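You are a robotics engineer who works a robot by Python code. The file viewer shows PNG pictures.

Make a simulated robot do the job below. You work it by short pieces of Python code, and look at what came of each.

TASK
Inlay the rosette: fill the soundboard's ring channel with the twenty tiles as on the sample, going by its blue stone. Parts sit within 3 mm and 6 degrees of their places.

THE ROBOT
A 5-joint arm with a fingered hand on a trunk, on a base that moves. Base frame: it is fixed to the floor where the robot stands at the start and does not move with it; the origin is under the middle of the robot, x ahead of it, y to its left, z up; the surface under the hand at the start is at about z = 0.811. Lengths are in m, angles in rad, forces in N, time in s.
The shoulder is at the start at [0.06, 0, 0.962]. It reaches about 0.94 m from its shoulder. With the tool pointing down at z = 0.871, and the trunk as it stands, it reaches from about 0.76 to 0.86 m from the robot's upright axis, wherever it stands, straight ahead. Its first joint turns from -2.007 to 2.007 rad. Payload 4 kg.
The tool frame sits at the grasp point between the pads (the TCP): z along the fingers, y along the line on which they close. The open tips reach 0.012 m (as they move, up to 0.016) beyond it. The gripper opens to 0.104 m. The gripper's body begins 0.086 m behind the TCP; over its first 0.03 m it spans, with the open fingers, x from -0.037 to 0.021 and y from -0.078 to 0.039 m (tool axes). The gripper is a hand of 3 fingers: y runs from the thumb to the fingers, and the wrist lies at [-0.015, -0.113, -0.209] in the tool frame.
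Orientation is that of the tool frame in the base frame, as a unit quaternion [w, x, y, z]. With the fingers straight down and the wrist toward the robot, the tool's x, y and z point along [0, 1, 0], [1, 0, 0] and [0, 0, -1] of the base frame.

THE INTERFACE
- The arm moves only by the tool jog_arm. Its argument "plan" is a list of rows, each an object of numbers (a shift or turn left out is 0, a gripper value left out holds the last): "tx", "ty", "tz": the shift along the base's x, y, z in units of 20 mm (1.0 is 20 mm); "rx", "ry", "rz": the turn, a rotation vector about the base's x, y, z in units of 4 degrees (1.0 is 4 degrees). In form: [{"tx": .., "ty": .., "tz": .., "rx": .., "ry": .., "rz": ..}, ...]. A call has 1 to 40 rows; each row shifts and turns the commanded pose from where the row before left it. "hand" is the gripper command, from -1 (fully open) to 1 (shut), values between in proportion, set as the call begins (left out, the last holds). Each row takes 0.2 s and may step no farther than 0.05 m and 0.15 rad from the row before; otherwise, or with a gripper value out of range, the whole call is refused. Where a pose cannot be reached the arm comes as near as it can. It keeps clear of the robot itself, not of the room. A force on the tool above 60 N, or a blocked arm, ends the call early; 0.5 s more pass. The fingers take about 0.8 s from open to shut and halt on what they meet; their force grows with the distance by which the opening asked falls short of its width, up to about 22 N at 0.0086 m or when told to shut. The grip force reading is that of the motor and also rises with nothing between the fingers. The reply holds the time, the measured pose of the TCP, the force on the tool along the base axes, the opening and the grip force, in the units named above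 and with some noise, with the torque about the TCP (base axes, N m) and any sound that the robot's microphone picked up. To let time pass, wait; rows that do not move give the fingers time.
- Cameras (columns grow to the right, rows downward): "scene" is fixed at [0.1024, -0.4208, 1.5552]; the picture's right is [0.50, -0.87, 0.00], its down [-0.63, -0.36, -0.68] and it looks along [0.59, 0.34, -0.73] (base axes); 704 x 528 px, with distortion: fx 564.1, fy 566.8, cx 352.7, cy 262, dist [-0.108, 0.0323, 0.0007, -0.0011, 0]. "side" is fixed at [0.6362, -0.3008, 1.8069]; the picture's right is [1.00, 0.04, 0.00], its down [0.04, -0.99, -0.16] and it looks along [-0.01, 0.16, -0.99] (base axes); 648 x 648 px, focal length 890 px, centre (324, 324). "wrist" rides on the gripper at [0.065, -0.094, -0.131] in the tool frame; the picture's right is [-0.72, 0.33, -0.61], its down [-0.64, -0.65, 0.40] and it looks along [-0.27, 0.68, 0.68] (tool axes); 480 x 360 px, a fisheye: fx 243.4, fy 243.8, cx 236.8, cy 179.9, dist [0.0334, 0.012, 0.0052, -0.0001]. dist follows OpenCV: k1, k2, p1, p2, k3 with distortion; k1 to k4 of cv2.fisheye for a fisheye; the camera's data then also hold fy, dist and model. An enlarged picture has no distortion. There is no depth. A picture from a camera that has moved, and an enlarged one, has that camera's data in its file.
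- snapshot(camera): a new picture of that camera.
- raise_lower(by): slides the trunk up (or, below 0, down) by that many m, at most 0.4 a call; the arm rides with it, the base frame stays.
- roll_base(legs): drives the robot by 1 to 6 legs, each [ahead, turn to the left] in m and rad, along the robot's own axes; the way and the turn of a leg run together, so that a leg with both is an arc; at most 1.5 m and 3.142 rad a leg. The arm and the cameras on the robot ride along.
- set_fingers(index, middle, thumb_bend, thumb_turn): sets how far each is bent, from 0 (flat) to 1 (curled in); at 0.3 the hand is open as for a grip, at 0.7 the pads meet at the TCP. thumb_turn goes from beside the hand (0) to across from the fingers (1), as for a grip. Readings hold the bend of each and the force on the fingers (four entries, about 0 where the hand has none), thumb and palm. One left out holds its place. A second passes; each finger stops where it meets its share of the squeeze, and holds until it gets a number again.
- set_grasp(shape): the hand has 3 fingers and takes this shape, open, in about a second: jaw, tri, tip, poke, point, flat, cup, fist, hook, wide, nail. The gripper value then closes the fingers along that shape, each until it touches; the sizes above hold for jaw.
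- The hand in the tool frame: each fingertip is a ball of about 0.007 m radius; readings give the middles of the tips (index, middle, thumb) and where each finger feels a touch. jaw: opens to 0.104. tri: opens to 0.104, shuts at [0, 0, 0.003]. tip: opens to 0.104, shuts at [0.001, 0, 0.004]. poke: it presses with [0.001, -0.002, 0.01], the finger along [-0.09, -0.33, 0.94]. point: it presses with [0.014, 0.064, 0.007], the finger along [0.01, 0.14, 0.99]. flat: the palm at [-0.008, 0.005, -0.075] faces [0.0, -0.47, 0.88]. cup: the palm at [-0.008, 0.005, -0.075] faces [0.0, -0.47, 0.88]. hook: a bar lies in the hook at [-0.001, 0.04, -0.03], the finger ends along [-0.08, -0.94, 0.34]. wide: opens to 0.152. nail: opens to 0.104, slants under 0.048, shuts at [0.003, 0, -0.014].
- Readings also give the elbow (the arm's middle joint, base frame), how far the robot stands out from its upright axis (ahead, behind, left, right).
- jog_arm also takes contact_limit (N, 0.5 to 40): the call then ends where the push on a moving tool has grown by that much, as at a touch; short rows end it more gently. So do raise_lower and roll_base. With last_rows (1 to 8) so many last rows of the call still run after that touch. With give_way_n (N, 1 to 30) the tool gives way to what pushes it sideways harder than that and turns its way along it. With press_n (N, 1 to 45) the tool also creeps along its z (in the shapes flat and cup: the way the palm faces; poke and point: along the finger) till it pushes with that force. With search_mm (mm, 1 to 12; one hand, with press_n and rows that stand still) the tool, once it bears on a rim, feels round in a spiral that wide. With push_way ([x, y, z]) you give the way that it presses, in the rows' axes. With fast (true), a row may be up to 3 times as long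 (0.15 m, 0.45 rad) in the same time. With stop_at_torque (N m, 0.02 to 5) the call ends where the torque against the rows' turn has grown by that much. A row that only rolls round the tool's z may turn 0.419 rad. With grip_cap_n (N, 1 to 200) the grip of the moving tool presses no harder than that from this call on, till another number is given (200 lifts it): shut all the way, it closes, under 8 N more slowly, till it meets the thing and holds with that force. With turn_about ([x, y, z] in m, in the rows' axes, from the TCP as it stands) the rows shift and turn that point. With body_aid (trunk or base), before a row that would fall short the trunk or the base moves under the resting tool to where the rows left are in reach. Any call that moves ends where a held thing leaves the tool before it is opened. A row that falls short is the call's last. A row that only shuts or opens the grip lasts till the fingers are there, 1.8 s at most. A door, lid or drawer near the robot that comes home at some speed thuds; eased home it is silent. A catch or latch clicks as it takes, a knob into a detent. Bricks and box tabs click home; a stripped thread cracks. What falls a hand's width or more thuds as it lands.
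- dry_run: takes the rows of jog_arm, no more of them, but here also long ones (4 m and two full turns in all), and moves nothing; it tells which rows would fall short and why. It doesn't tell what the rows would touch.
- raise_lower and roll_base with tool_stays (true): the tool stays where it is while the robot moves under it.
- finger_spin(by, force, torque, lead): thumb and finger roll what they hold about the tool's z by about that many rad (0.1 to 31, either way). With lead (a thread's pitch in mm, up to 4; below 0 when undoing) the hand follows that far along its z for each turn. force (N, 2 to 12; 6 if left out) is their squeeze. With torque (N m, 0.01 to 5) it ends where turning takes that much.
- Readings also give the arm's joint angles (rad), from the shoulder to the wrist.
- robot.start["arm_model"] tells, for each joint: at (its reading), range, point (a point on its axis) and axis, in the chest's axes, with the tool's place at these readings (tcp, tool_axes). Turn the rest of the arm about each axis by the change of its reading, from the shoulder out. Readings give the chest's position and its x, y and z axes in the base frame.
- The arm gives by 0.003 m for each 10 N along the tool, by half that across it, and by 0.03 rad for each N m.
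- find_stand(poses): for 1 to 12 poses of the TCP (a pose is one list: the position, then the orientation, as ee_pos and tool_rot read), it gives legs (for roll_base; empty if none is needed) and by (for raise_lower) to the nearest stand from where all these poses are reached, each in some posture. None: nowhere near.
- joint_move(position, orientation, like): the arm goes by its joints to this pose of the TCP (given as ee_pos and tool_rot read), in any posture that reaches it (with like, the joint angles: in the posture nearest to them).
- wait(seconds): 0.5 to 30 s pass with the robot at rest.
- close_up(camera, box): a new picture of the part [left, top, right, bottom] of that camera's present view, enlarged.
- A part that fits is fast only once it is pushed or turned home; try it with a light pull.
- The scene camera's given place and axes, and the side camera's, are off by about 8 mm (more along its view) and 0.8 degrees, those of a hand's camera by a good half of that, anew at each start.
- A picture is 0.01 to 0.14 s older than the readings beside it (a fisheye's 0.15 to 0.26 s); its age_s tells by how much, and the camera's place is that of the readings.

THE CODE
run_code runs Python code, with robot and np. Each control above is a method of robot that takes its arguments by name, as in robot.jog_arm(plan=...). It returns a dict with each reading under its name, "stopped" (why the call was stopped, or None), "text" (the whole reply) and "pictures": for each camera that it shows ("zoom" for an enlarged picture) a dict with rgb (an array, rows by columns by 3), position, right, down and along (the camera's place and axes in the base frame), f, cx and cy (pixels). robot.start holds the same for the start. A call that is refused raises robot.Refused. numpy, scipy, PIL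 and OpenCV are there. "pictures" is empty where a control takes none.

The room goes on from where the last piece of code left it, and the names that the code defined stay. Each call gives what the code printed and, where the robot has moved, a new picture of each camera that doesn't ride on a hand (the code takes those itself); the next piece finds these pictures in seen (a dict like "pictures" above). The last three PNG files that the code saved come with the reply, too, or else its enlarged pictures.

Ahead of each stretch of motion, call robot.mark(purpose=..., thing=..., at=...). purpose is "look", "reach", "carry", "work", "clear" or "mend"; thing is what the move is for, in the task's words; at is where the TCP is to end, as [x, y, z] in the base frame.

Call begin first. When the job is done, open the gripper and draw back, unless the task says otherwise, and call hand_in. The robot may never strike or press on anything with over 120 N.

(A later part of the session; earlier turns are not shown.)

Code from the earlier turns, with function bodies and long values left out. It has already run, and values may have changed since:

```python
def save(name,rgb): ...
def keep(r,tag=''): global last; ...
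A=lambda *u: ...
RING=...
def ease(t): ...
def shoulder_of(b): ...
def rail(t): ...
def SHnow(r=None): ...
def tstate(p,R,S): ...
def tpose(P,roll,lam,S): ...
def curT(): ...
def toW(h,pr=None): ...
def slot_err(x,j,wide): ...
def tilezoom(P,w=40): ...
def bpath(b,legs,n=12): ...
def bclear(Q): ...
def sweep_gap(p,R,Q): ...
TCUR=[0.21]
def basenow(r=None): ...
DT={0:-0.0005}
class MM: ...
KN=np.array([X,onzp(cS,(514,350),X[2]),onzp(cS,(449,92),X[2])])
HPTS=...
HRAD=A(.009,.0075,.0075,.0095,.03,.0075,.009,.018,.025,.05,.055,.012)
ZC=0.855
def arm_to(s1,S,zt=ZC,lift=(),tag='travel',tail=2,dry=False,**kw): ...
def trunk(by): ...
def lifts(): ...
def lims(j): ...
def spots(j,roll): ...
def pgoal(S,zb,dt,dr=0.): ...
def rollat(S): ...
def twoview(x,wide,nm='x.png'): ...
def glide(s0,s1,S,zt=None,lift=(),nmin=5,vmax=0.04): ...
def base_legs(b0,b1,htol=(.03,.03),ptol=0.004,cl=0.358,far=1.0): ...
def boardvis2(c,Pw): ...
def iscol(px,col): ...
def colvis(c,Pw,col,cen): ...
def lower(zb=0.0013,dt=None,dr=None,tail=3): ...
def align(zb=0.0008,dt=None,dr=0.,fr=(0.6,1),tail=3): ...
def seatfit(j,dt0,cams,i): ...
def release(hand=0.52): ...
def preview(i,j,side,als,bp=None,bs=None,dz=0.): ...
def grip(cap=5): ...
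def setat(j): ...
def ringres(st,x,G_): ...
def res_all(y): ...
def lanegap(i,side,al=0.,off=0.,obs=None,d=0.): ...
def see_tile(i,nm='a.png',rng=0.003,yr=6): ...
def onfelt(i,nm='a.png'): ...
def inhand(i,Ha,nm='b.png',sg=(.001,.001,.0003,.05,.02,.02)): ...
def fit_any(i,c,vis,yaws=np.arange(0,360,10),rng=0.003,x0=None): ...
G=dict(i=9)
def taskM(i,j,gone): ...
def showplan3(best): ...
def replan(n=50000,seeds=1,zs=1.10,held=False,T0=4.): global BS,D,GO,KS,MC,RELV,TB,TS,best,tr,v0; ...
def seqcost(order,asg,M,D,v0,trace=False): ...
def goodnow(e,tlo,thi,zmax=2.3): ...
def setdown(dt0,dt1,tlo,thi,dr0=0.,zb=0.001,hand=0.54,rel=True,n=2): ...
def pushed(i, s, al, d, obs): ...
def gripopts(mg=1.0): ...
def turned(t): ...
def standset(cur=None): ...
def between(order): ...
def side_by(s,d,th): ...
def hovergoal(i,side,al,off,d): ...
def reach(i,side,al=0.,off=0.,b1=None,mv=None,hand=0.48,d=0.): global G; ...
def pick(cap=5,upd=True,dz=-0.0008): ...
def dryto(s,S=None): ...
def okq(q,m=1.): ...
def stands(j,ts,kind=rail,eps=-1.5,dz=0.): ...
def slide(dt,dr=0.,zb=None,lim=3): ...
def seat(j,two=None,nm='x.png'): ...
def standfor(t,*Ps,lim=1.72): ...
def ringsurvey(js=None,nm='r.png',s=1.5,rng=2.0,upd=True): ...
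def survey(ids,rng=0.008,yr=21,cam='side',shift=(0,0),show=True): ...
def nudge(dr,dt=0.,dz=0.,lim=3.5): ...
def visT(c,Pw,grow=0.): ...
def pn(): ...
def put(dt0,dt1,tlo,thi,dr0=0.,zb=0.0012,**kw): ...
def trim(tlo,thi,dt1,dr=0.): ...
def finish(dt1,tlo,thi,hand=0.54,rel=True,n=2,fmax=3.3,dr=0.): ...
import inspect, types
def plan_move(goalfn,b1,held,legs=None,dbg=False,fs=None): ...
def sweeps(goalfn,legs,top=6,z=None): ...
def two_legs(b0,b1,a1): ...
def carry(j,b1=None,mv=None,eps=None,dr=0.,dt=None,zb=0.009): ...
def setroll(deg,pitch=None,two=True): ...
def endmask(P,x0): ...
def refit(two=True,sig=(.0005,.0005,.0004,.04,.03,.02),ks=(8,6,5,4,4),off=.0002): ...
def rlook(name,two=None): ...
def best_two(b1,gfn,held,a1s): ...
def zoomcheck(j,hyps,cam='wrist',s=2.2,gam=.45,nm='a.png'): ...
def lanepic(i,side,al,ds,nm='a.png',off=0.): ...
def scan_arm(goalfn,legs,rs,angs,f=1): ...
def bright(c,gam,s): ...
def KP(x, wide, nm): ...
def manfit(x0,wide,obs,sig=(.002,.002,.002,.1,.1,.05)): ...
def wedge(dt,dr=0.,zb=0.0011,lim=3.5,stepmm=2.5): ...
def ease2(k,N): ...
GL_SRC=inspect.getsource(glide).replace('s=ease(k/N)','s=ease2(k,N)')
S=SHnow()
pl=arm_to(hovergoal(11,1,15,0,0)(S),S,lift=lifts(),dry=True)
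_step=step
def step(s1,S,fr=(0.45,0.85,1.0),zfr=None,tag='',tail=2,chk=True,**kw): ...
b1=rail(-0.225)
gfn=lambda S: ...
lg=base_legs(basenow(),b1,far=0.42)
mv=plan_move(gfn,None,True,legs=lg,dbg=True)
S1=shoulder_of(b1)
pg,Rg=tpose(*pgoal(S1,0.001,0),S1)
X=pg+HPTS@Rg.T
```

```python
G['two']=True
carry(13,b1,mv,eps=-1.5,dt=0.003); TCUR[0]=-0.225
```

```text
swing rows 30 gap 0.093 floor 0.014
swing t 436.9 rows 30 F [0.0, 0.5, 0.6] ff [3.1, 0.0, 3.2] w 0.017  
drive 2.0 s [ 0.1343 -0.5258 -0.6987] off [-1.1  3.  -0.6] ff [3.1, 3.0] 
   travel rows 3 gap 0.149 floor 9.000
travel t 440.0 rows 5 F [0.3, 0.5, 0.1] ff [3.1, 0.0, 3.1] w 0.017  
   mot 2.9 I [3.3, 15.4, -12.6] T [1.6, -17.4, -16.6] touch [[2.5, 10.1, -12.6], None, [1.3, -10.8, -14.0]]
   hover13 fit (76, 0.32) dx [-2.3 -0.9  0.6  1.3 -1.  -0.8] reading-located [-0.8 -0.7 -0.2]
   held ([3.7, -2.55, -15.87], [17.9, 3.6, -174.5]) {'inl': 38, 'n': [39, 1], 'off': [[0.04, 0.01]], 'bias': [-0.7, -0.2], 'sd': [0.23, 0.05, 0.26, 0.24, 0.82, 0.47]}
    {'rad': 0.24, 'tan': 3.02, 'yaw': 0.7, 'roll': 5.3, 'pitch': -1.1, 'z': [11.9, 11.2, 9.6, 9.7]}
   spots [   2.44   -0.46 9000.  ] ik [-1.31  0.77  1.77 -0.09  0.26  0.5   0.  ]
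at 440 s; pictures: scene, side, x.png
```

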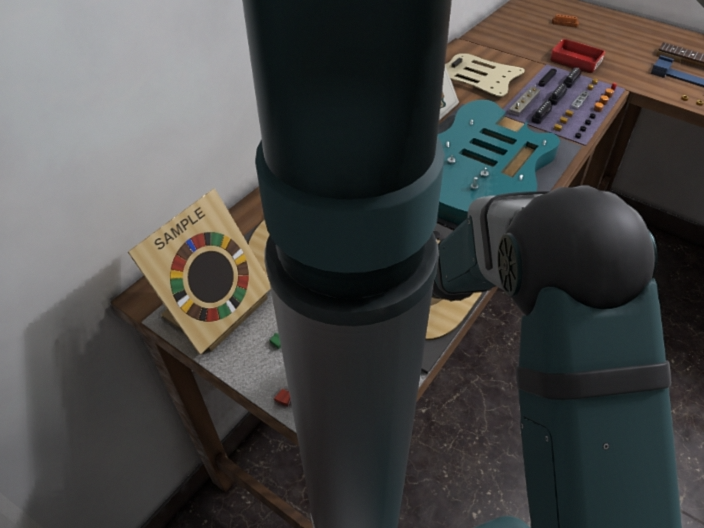

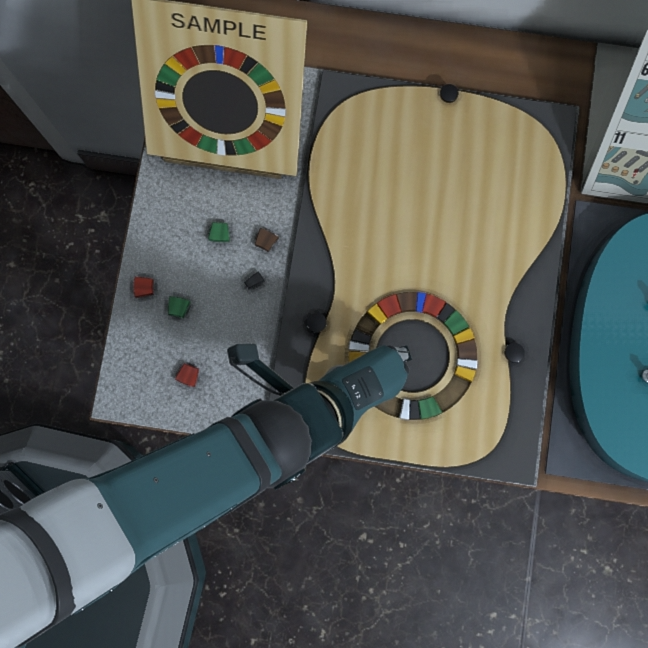

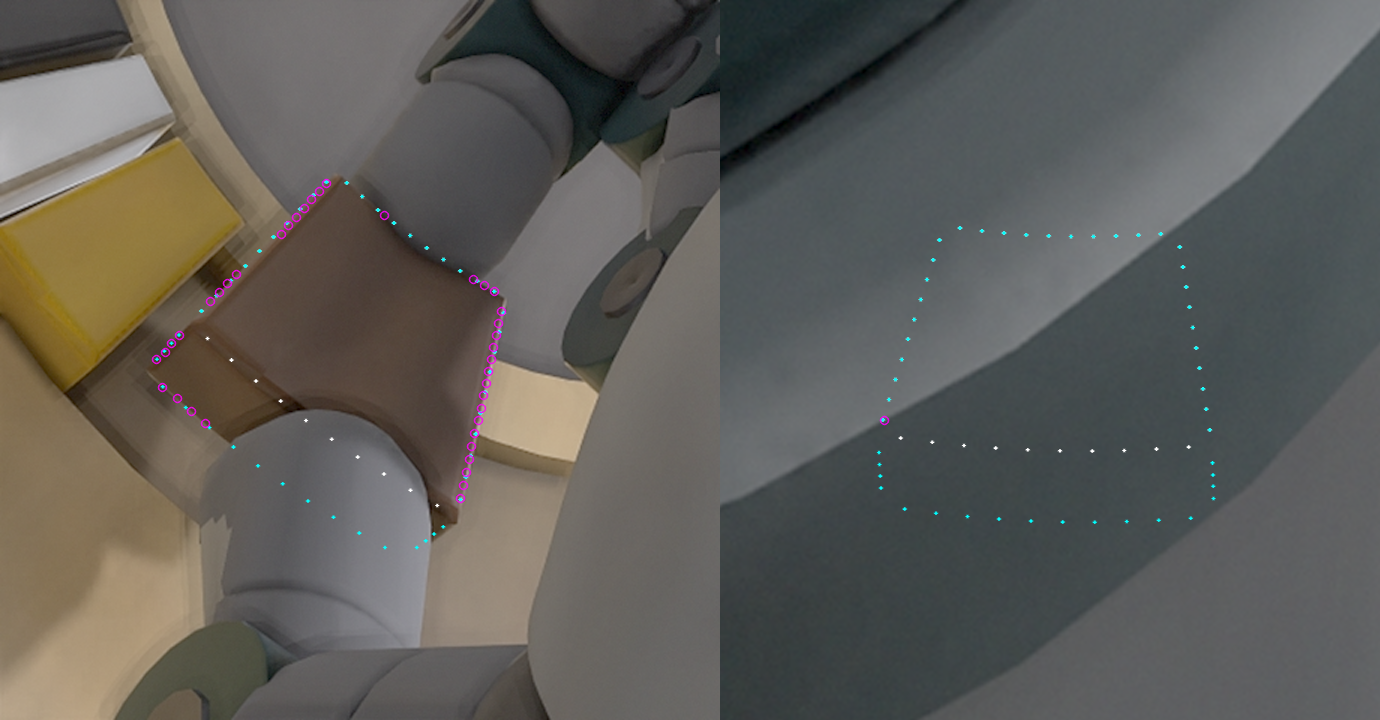

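```python
G['two']=False
lower(zb=0.0012,dt=0.0028,dr=0.0); finish(-0.5,-1.3,0.3,rel=False)
```

```text
step [ 0.12  0.24 -8.53] [-0.92  0.21]
lower t 441.4 rows 6 F [-0.4, 0.0, -0.7] ff [3.1, 0.0, 3.1] w 0.017  
   mot 3.4 I [3.3, 15.4, -12.6] T [1.6, -17.4, -16.6] touch [[3.3, 9.8, -12.8], None, [3.0, -10.8, -14.4]]
   low13 fit (67, 0.39) dx [-2.5 -0.5  0.3  0.6 -2.2 -0.5] reading-located [-0.9 -2.4 -0.8]
   held ([3.72, -2.67, -15.88], [17.2, 3.5, -174.6]) {'inl': 36, 'n': [44], 'off': [], 'bias': [-0.0], 'sd': [0.24, 0.05, 0.27, 0.23, 0.82, 0.47]}
    {'rad': 0.09, 'tan': 3.3, 'yaw': -0.2, 'roll': 4.4, 'pitch': -1.0, 'z': [3.3, 2.7, 1.4, 1.4]}
slide t 442.6 rows 5 F [-0.6, 0.1, 0.0] ff [3.0, 0.1, 3.2] w 0.017  
   mot 2.5 I [3.3, 15.4, -12.6] T [1.6, -17.4, -16.6] touch [[3.1, 9.4, -13.5], None, [2.1, -11.6, -14.2]]
   mean force [0.07, 0.04, 0.02]
   sl13 fit (67, 0.29) dx [-1.4 -1.1  0.1 -0.3 -1.1 -0.9] reading-located [-0.3  0.4 -0.3]
   held ([3.56, -2.77, -15.9], [15.0, 1.9, -176.1]) {'inl': 24, 'n': [27], 'off': [], 'bias': [-0.5], 'sd': [0.23, 0.11, 0.27, 0.5, 0.89, 0.79]}
    {'rad': -0.03, 'tan': -0.6, 'yaw': 1.3, 'roll': 0.1, 'pitch': -0.0, 'z': [2.0, 2.0, 1.9, 1.9]}
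at 443 s; pictures: scene, side, x.png, w.png
```

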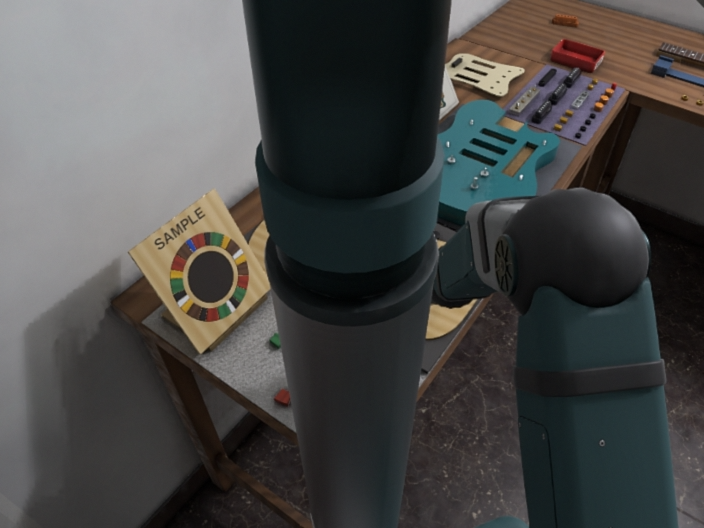

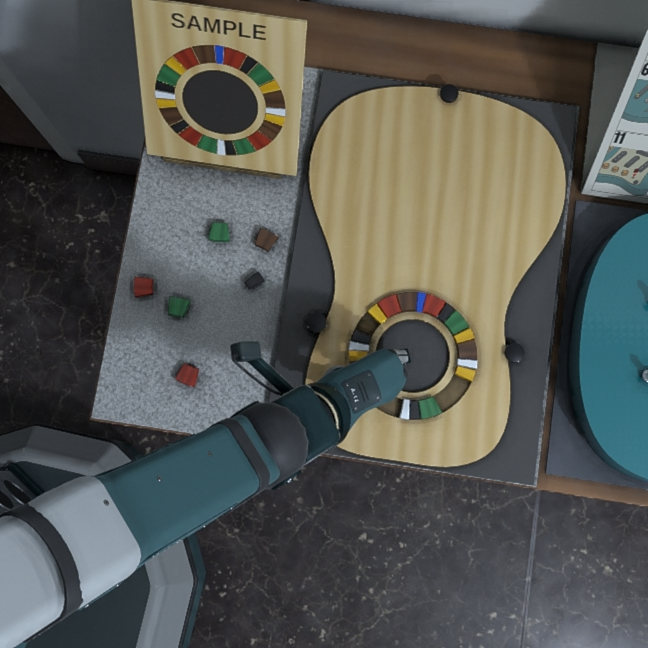

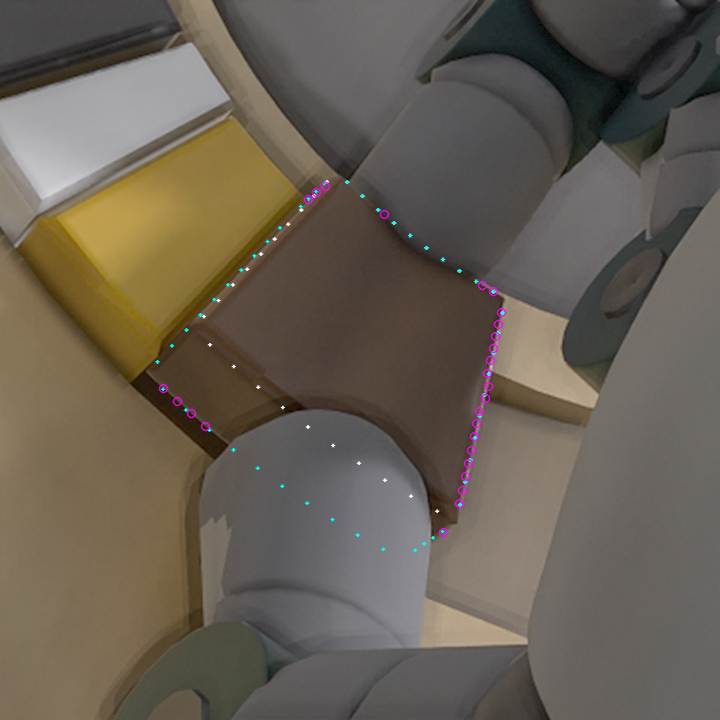

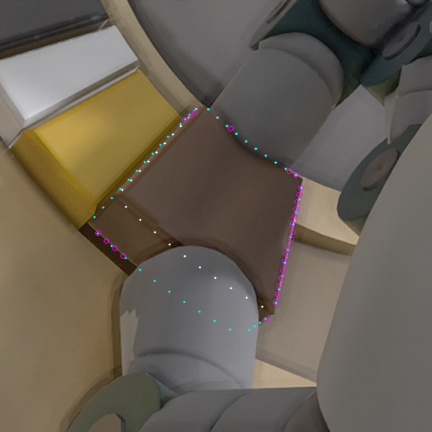

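```python
release(0.54); DT[14]=0.0
```

```text
open t 444.0 rows 3 F [-0.1, 0.2, -0.2] ff [0.0, 0.0, 0.1] w 0.024  
   mot 0.0 I [2.8, 19.6, -12.8] T [2.7, -19.2, -14.5] touch -
   open13 fit (68, 0.32) dx [-1.5 -1.   0.2 -0.3 -1.1 -0.9] reading-located [-0.3  0.4 -0.3]
   seated? {'rad': 1.4, 'tan': -1.31, 'yaw': 2.4, 'roll': -2.5, 'pitch': 0.6, 'z': [-1.5, -1.2, -0.4, -0.5]} {'inl': 21, 'n': [22], 'off': [], 'bias': [1.0], 'sd': [1.1, 0.24, 1.14, 0.98, 1.37, 2.91]}
at 444 s; pictures: scene, side, x.png
```

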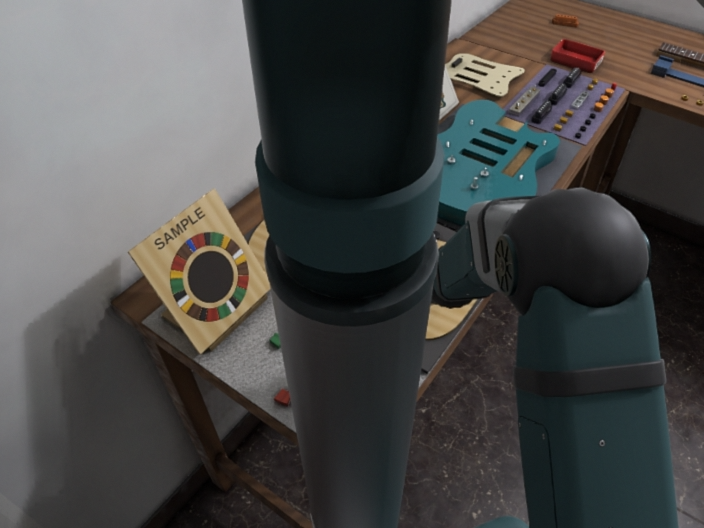

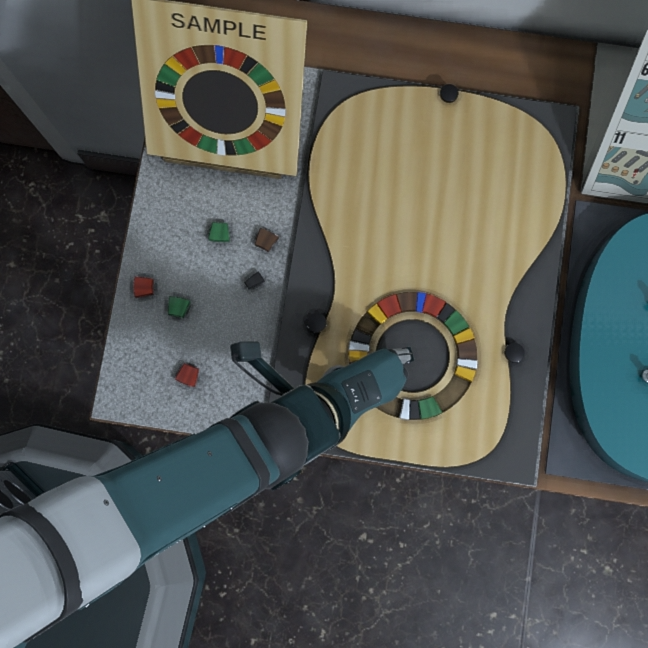

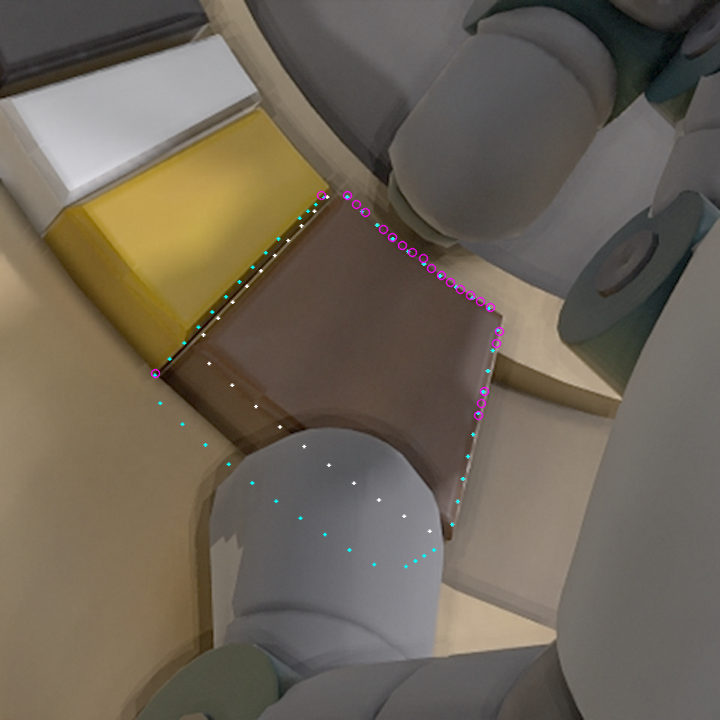

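```python
DT[13]=-0.0006; DT[14]=-0.0002
for al in (4,6,8): print(al,{k:round(g,1) for k,g in lanegap(19,0,np.radians(al)).items() if g<6})
preview(19,12,0,(2,4,6),None,rail(-0.06))
reach(19,0,al=5,hand=0.48)
```

```text
4 {}
6 {}
8 {}
al 2 tau   9.6 ok [-1.58, 0.76, 1.85, -0.16, 0.27, 0.48] tau  13.5 ok [-1.19, 1.27, 0.76, 1.82, -2.77, 0.67] {}
al 4 tau   8.0 ok [-1.58, 0.77, 1.84, -0.15, 0.23, 0.48] tau  11.6 ok [-1.19, 1.25, 0.79, 1.8, -2.82, 0.67] {}
al 6 tau   6.4 ok [-1.58, 0.77, 1.83, -0.14, 0.18, 0.48] tau   9.8 ok [-1.19, 1.24, 0.81, 1.78, -2.87, 0.67] {}
   travel rows 8 gap 0.088 floor 0.016
travel t 446.3 rows 10 F [-0.5, 0.5, 0.5] ff [0.0, 0.0, 0.0] w 0.0273  
   hover19 fit (186, 0.54) dx [-1.3 -0.3 -1.6  0.2 -1.4 -0.3] reading-located [-0.6 -1.7 -0.6]
   tile 19 moved [-0.19 -0.01] -0.0 [39] [40]
   pin err along -0.74 across 0.97 z 17.56 [-0.05  0.25]
   tau 7.2 lanes {} ik [-1.58  0.77  1.84 -0.14  0.21  0.48  0.  ]
at 446 s; pictures: scene, side, a.png
```

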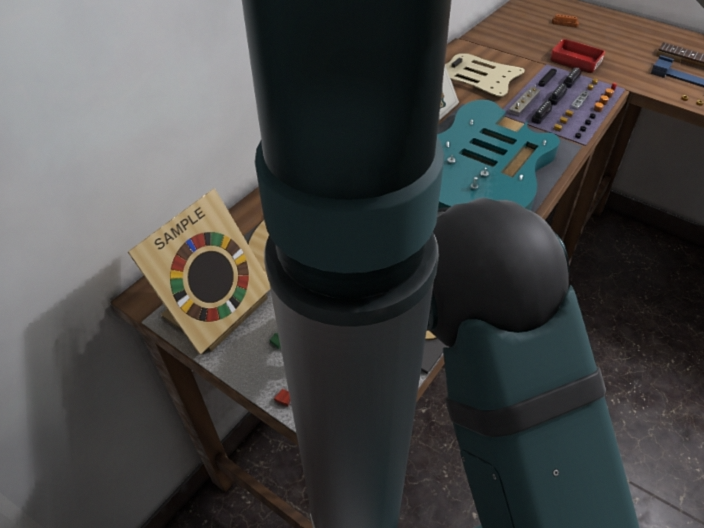

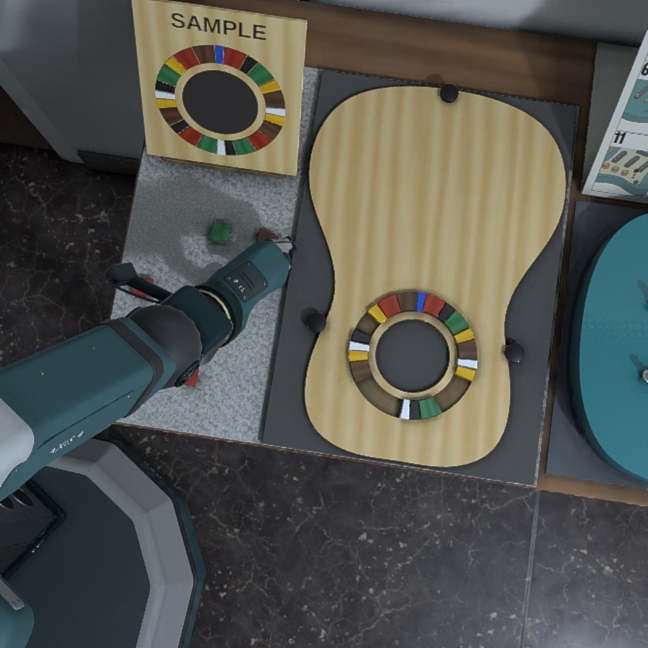

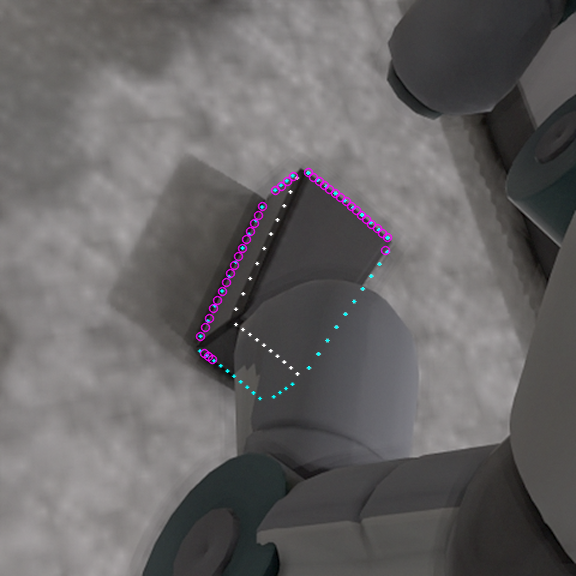

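```python
ringsurvey(upd=False)
setat(12); pick()
stands(12,(-0.15,-0.12,-0.09,-0.06,-0.03)); print('lower trunk'); stands(12,(-0.15,-0.12,-0.09),dz=-0.06)
```

```text
tan 0:+0.1 1:-0.3 2:-0.5 3:+0.1 4:-0.5 5:-0.9 8:-0.0 9:-0.1 13:+0.1 14:+0.1 15:+0.3 17:-1.9 18:-1.4 19:-0.9
   step [  1.01  -0.26 -17.85] [-0.01 -0.25]
down t 447.5 rows 4 F [-0.1, 0.3, -0.4] ff [0.1, 0.0, 0.0] w 0.0273  
press t 448.2 rows 3 F [0.3, -1.1, 3.7] ff [0.1, 0.0, 3.6] w 0.0275  
   mot 0.0 I [2.5, 20.9, -14.3] T [2.1, -21.3, -15.5] touch [None, None, [-2.7, -22.8, -7.7]]
   down19 fit (138, 0.48) dx [-0.2  0.7  1.3  1.  -2.5 -1.5] reading-located [-0.7 -1.2 -0.6]
   pin err along 1.56 across -0.37 z -1.48 [-0.  -0.1]
shut t 449.6 rows 3 F [-0.1, -1.2, 3.5] ff [5.9, 0.0, 8.3] w 0.0171  
   mot 5.5 I [2.6, 14.5, -13.9] T [1.6, -16.8, -16.3] touch [[2.0, 8.9, -13.1], None, [-0.1, -13.4, -11.6]]
   shut19 fit (129, 0.47) dx [-0.4  0.3  1.3  0.9 -2.4 -1.2] reading-located [-0.7 -1.3 -0.3]
   on felt ([2.21, -2.09, -16.74], [1.1, -7.5, 2.4]) [34, 34, 34] [34]
lift t 450.9 rows 6 F [0.9, 0.4, -0.6] ff [5.1, 0.0, 5.1] w 0.0167  
   mot 4.8 I [3.0, 14.8, -13.1] T [3.4, -17.5, -15.1] touch [[3.8, 10.4, -12.6], None, [2.3, -10.5, -12.7]]
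   lift19 fit (188, 0.5) dx [ 0.7  0.3  0.   0.3 -1.5 -0.4] reading-located [ 1.  -2.2 -1.5]
   held ([2.49, -2.0, -16.52], [1.4, -8.8, 2.0]) [33] [34]
t -0.15 tau 6.0 roll -2.6 NO None
t -0.12 tau 8.4 roll -0.2 NO None
t -0.09 tau 10.9 roll 2.2 NO [-1.23  1.36  0.58  1.9  -2.84  0.69]
t -0.06 tau 13.4 roll 4.8 ok [-1.2   1.28  0.75  1.82 -2.77  0.67]
t -0.03 tau 16.1 roll 7.5 ok [-1.17  1.22  0.87  1.77 -2.7   0.66]
lower trunk
t -0.15 tau 6.0 roll -2.6 NO None
t -0.12 tau 8.4 roll -0.2 NO [-1.26  1.38  0.35  2.09 -2.9   0.7 ]
t -0.09 tau 10.9 roll 2.2 NO [-1.23  1.25  0.62  1.97 -2.84  0.68]
at 451 s; pictures: scene, side, r.png, y.png
```

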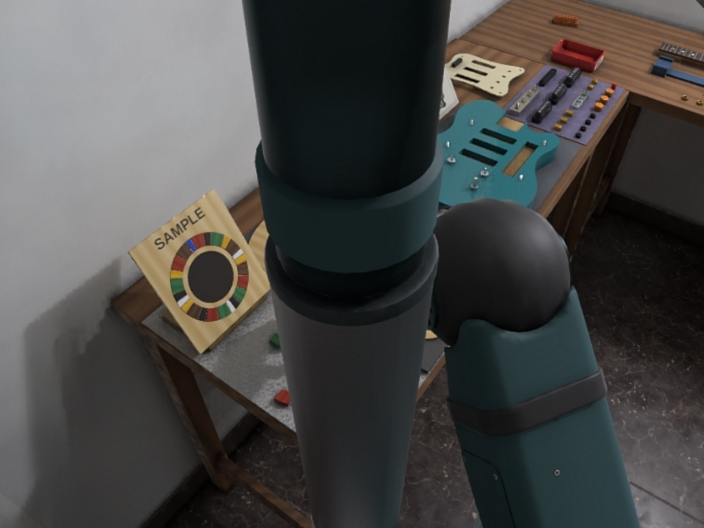

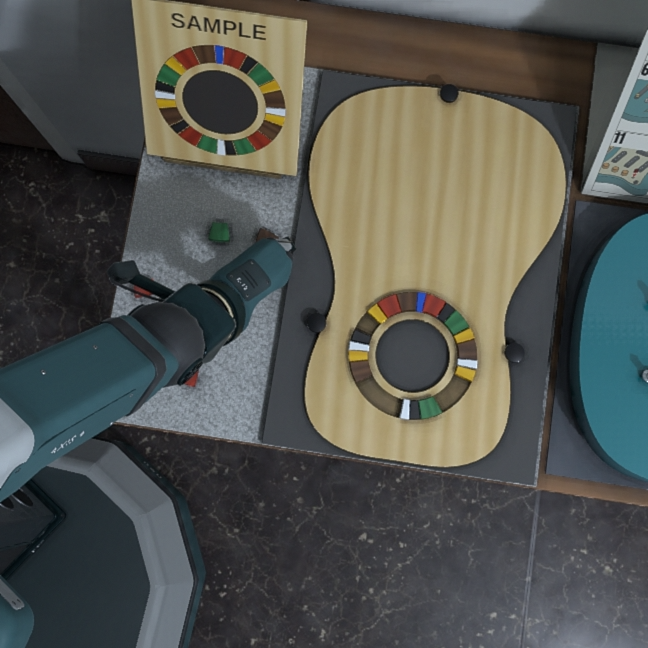

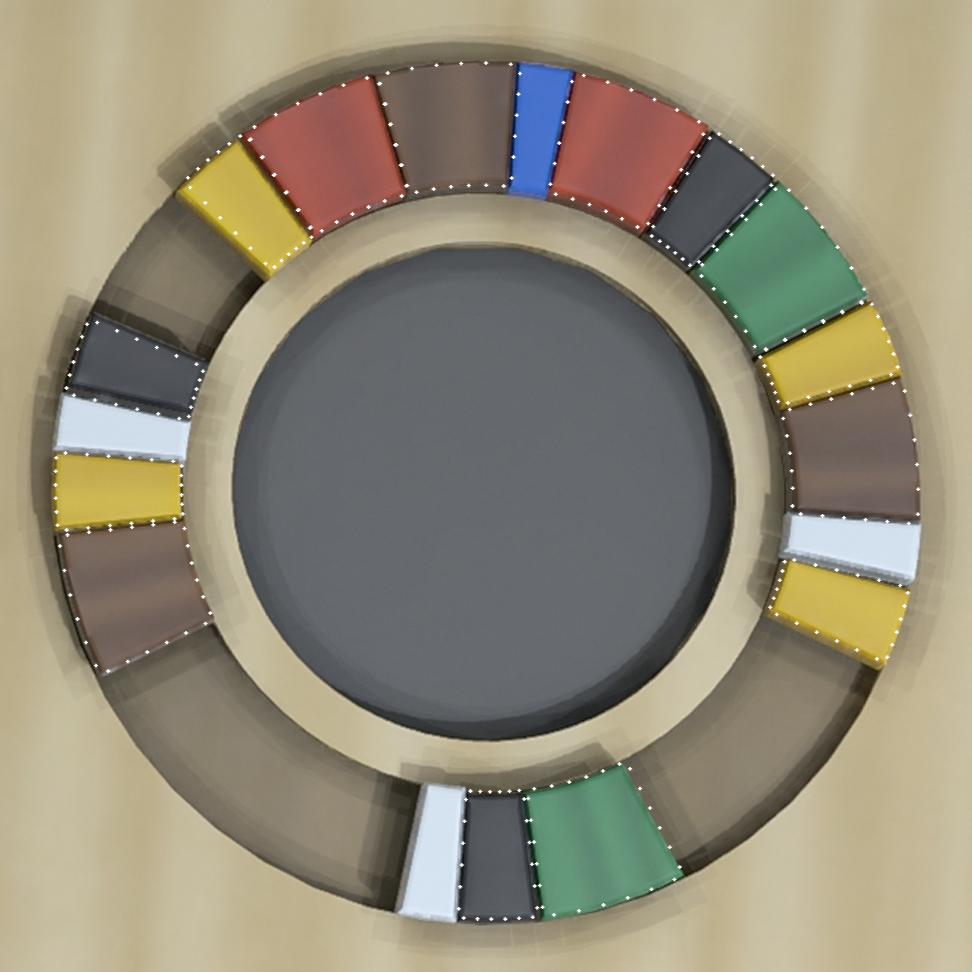

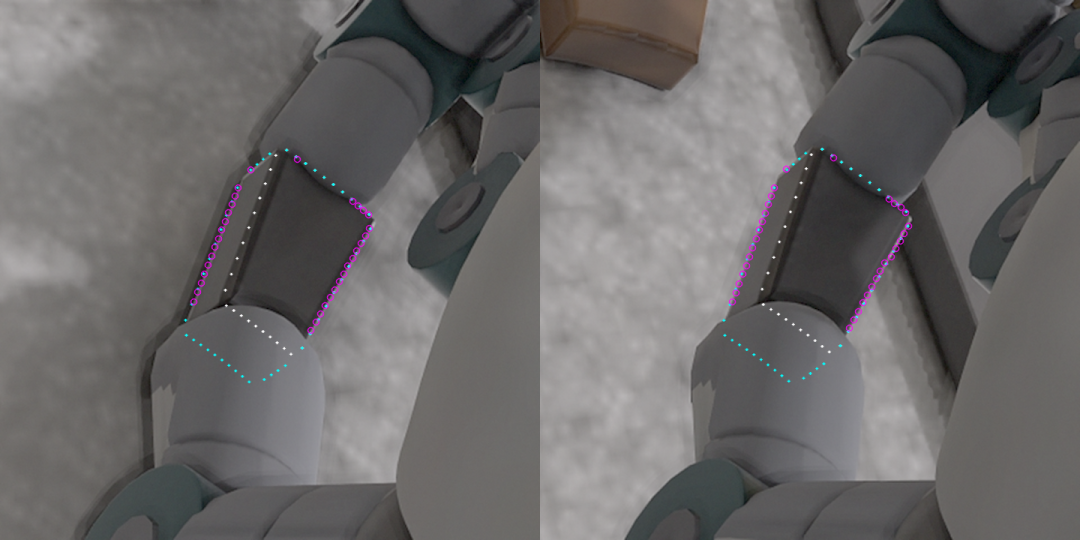

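```python
DT[13]=-0.0003; DT[14]=0.0
b1=rail(-0.06); G['j']=12; G['eps']=np.radians(-1.5); print(lims(12)); gfn=lambda S:pgoal(S,0.009,0.003)
lg=base_legs(basenow(),b1,far=0.42); print(lg, bclear(bpath(basenow(),lg,4))[0].round(3)); mv=plan_move(gfn,None,True,legs=lg,dbg=True)
preview(3,11,1,(-5,0,5),b1,b1); preview(6,16,0,(-5,0,5),b1,turned(0.87))
```

```text
(-0.00102, None, -0.00175, 0.00175)
[[0.1639 0.4034]] [0.36  0.359 0.359 0.36  0.361]
0.36 [ 0.56 -0.14  0.86] -0.21 0.091 0.13 0.096 0.09
legs [[0.164, 0.403]] end [ 0.278 -0.603 -0.296] arm before 0.06 after 0.20 gap 0.091 over bench 0.130 from [ 0.56 -0.14] to [ 0.52 -0.08] roll [-0.21 -0.21  2.85] rows 5 26 ik [-1.22  1.22  0.83  1.78 -2.85  0.67 -0.  ]
al -5 tau   0.3 ok [-1.47, 0.54, 2.36, -0.43, 0.01, 0.33] tau   1.1 ok [-1.09, 0.64, 2.04, -0.21, 0.04, 0.43] {}
al 0 tau  -3.3 ok [-1.48, 0.54, 2.36, -0.42, -0.09, 0.33] tau  -2.6 ok [-1.09, 0.64, 2.04, -0.2, -0.07, 0.43] {}
al 5 tau  -7.0 ok [-1.48, 0.54, 2.36, -0.43, -0.19, 0.33] tau  -6.3 ok [-1.1, 0.63, 2.04, -0.21, -0.17, 0.43] {}
al -5 tau  -1.4 ok [-1.56, 0.63, 2.13, -0.29, -0.03, 0.4] tau  -6.5 ok [-1.78, 1.25, 0.78, 0.44, -0.18, 0.67] {}
al 0 tau  -5.1 ok [-1.57, 0.63, 2.13, -0.29, -0.14, 0.4] tau -10.4 ok [-1.79, 1.24, 0.79, 0.42, -0.28, 0.67] {}
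al 5 tau  -8.9 ok [-1.57, 0.63, 2.13, -0.3, -0.24, 0.4] tau -14.6 ok [-1.79, 1.23, 0.82, 0.38, -0.39, 0.67] {}
at 451 s; pictures: none, as the robot has not moved
```

```python
S=SHnow(); s0=tstate(*curT(),S); sC=(np.r_[s0[0][:2],ZC],s0[1],s0[2]); g,W=sweep_gap(*tpose(*sC,S),bpath(basenow(),lg,8)); print('no pre-swing: gap',g,W[-1])
if g>0.045: mv=(lg,sC)
G['two']=True
carry(12,b1,mv,eps=-1.5,dt=0.003); TCUR[0]=-0.06
```

```text
no pre-swing: gap 0.05411739774419217 [ 0.4862 -0.038   0.8402]
lift t 452.2 rows 4 F [0.4, -0.2, 0.1] ff [5.1, 0.0, 5.2] w 0.0167  
drive 1.8 s [ 0.2755 -0.6052 -0.3098] off [-2.  -1.8 -0.8] ff [4.9, 5.1] 
   travel rows 25 gap 0.058 floor 0.011
travel t 459.4 rows 27 F [0.5, -0.4, 0.4] ff [4.8, 0.0, 4.9] w 0.0164  
   mot 4.9 I [3.0, 14.8, -13.1] T [3.6, -17.1, -15.7] touch [[3.0, 9.4, -13.5], None, [2.8, -11.3, -14.1]]
   hover12 fit (123, 0.47) dx [ 0.9  0.8  2.7  2.4 -2.3  1.7] reading-located [ 1.5  2.3 -0.5]
   held ([2.96, -2.14, -16.32], [1.2, -9.2, 3.1]) {'inl': 31, 'n': [34, 0], 'off': [[0.0, 0.0]], 'bias': [-1.1, 0.0], 'sd': [0.27, 0.13, 0.28, 0.36, 0.73, 1.06]}
    {'rad': 5.3, 'tan': 5.64, 'yaw': -3.5, 'roll': 1.5, 'pitch': 0.0, 'z': [9.3, 9.3, 9.0, 9.0]}
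   spots [   0.71   -1.02 9000.  ] ik [-1.24  1.28  0.75  1.82 -2.8   0.67 -0.  ]
at 459 s; pictures: scene, side, x.png
```

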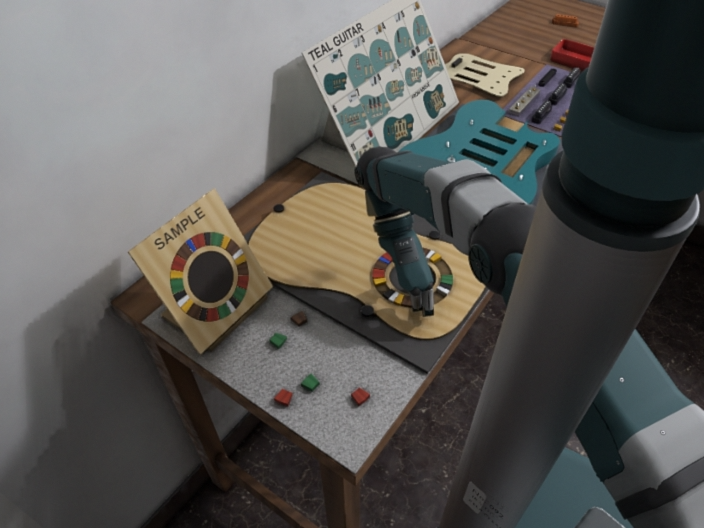

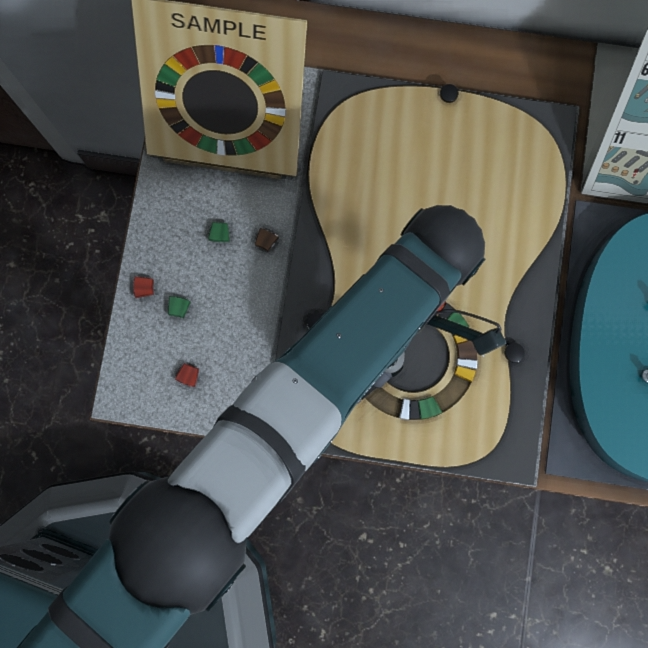

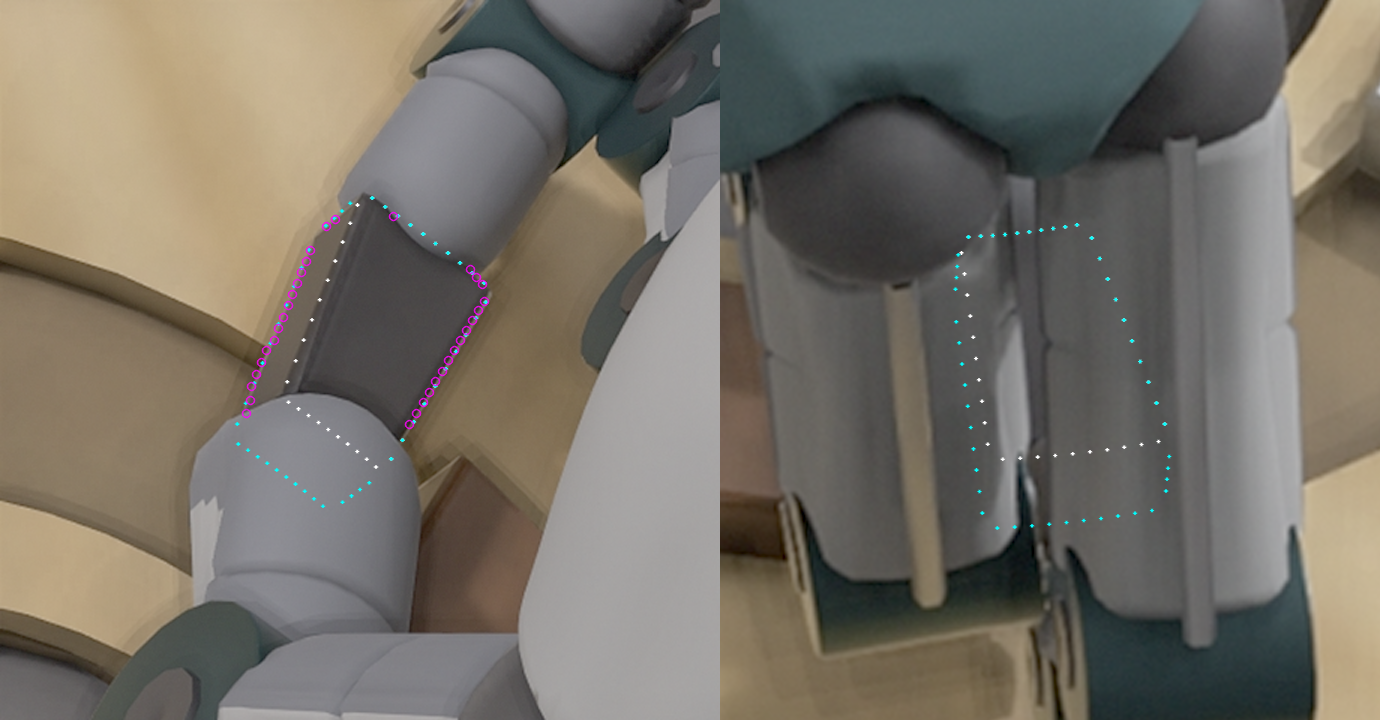

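```python
G['two']=False
lower(zb=0.0015,dt=0.0032,dr=0.0)
```

```text
step [ 2.6   5.18 -7.59] [1.91 0.35]
lower t 460.8 rows 6 F [-0.2, 0.7, -0.1] ff [4.6, 0.1, 4.7] w 0.0169  
   mot 4.6 I [3.0, 14.8, -13.1] T [2.0, -17.5, -16.2] touch [[3.5, 10.5, -13.7], None, [1.9, -10.9, -13.9]]
   low12 fit (120, 0.44) dx [ 1.2  0.5  2.   2.8 -1.8  2.6] reading-located [2.9 1.9 0.2]
   held ([2.22, -2.17, -16.48], [2.0, -9.6, -0.2]) {'inl': 25, 'n': [33], 'off': [], 'bias': [-0.3], 'sd': [0.26, 0.14, 0.27, 0.42, 0.71, 1.05]}
    {'rad': -1.18, 'tan': 1.23, 'yaw': 5.4, 'roll': -0.0, 'pitch': 0.4, 'z': [2.0, 2.2, 2.2, 2.0]}
at 461 s; pictures: scene, side, x.png
```

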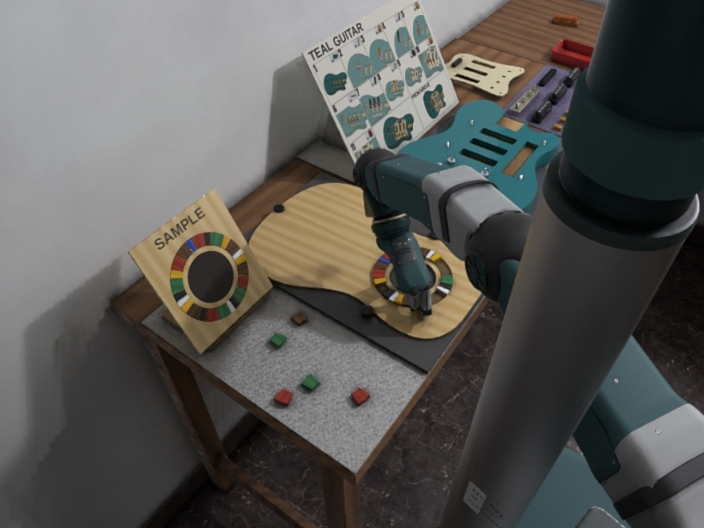

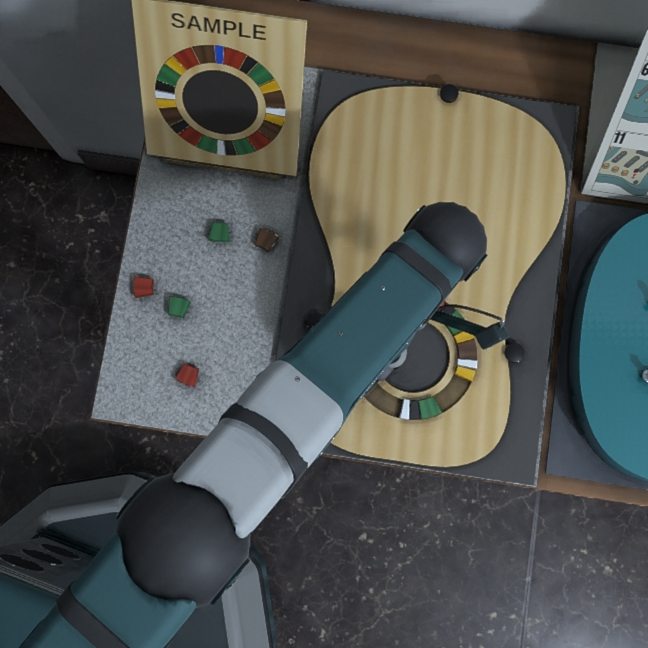

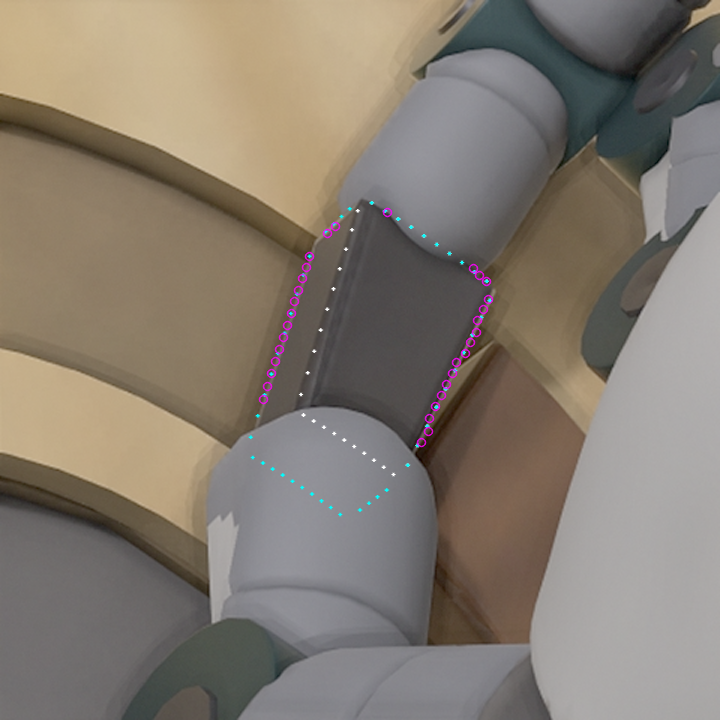

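```python
refit(False,sig=(.0006,.0006,.0003,.05,.015,.02),ks=(6,5,4,4))
x0=toW(G['H']); cw=tilezoom(x0[:3]-[0,0,.003],w=28); save('a.png',bright(cw,.6,2.4))
```

```text
held ([2.22, -2.13, -16.47], [2.3, -9.8, -0.2]) {'inl': 26, 'n': [33], 'off': [], 'bias': [-0.3], 'sd': [0.26, 0.14, 0.27, 0.42, 0.71, 1.05]}
    {'rad': -1.18, 'tan': 1.21, 'yaw': 5.3, 'roll': -0.2, 'pitch': 0.7, 'z': [1.9, 2.2, 2.2, 1.9]}
at 461 s; pictures: x.png, a.png
```

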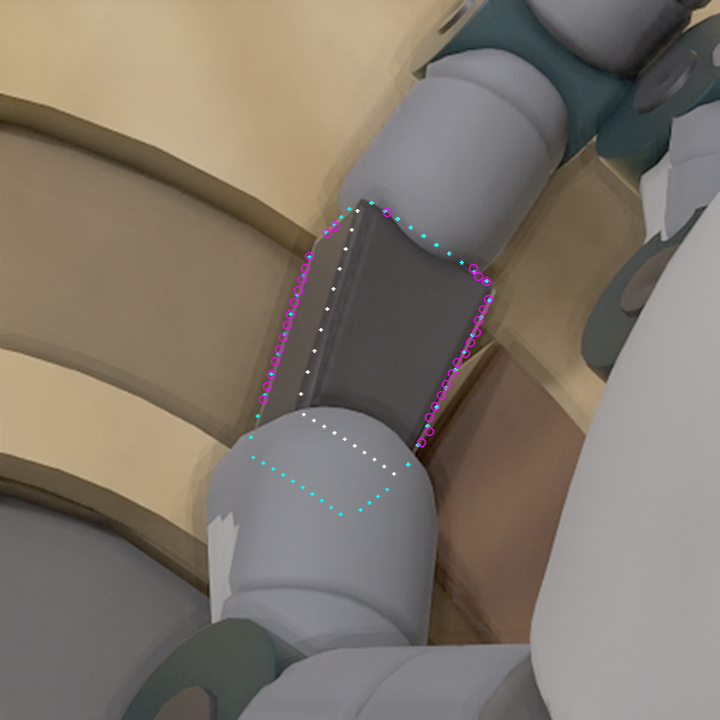

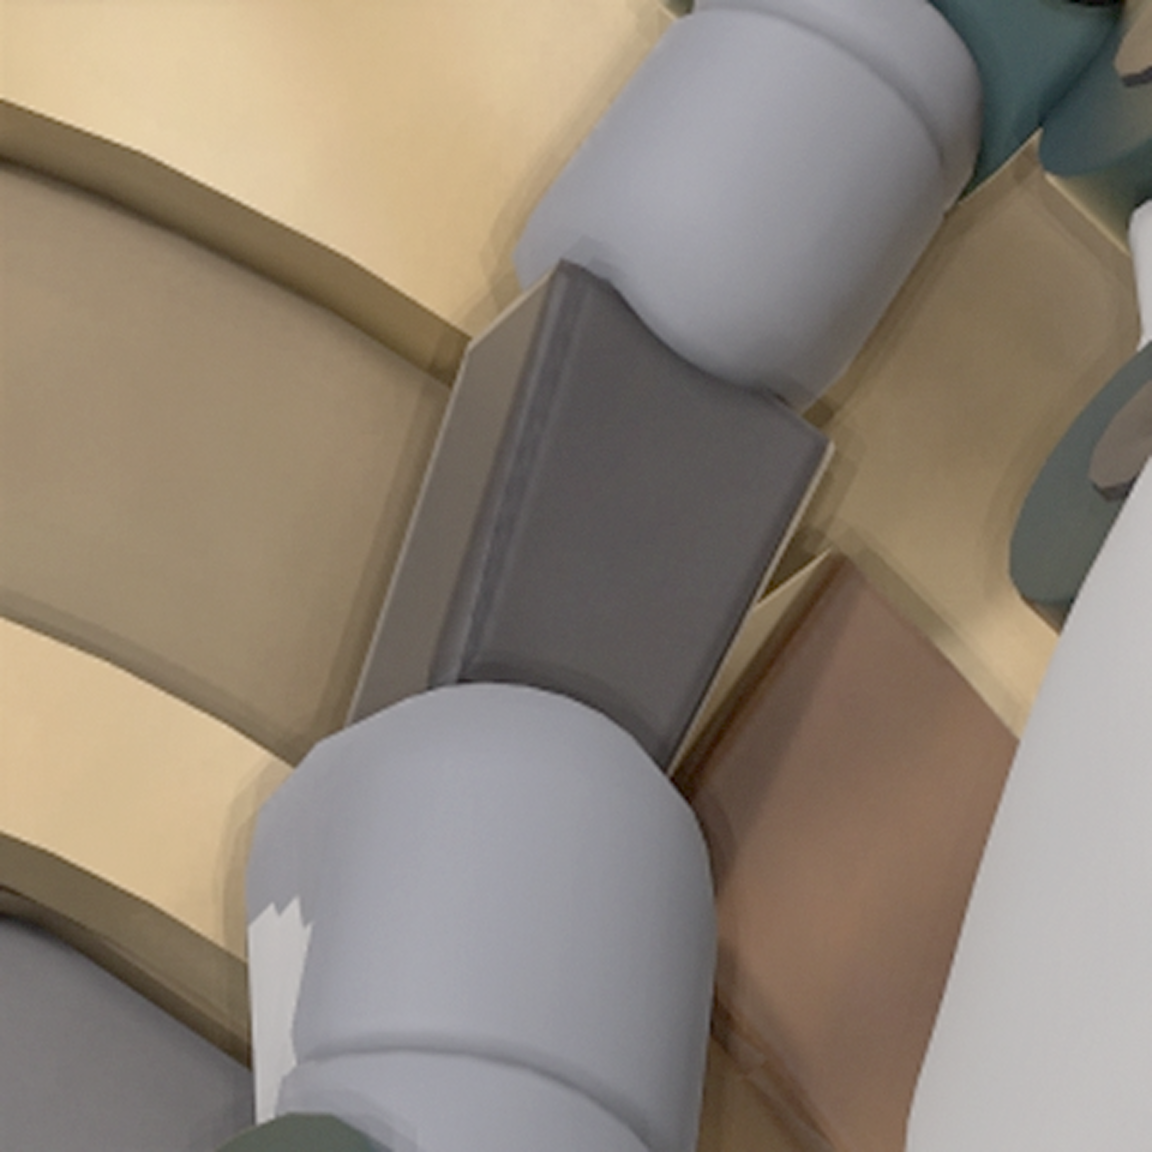

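```python
x=manfit(x0,False,[(cw,2.4,A(0,0),[('olt',(564,258)),('olb',(467,350)),('ort',(833,444)),('ort-irt',(668,772)),('olb-ilb',(348,722))])],sig=(.0005,.0005,.0003,.05,.03,.02))
print(slot_err(x,12,False))
```

```text
res [-0.3 -0.2 -0.1  0.6  0.9 -0.6 -0.9  1.1] off [0. 0.]
{'rad': np.float64(-1.07), 'tan': np.float64(1.02), 'yaw': np.float64(5.2), 'roll': np.float64(-0.8), 'pitch': np.float64(0.9), 'z': [1.7, 2.0, 2.2, 1.9]}
at 461 s; pictures: none, as the robot has not moved
```

```python
wedge(-0.0005,-0.0004,zb=0.0012,stepmm=0.6,lim=3)
```

```text
wedge t 462.4 rows 7 F [-0.2, -0.8, -0.3] ff [4.6, 0.1, 4.7] w 0.0169  
   mot 4.8 I [3.0, 14.8, -13.1] T [3.5, -17.5, -16.0] touch [[3.1, 9.7, -13.9], None, [2.1, -10.4, -13.9]]
   mean force [0.16, -0.15, 0.51] 
   wg12 fit (108, 0.46) dx [-0.6  1.   2.8  2.  -2.9  2.1] reading-located [ 2.4  2.1 -0.7]
   held ([2.59, -2.24, -16.35], [2.1, -9.6, 2.0]) {'inl': 32, 'n': [33], 'off': [], 'bias': [0.7], 'sd': [0.26, 0.12, 0.28, 0.34, 0.7, 1.06]}
    {'rad': -0.86, 'tan': 0.2, 'yaw': -2.6, 'roll': 6.5, 'pitch': 1.0, 'z': [3.3, 3.4, 2.4, 1.8]}
at 462 s; pictures: scene, side, x.png
```

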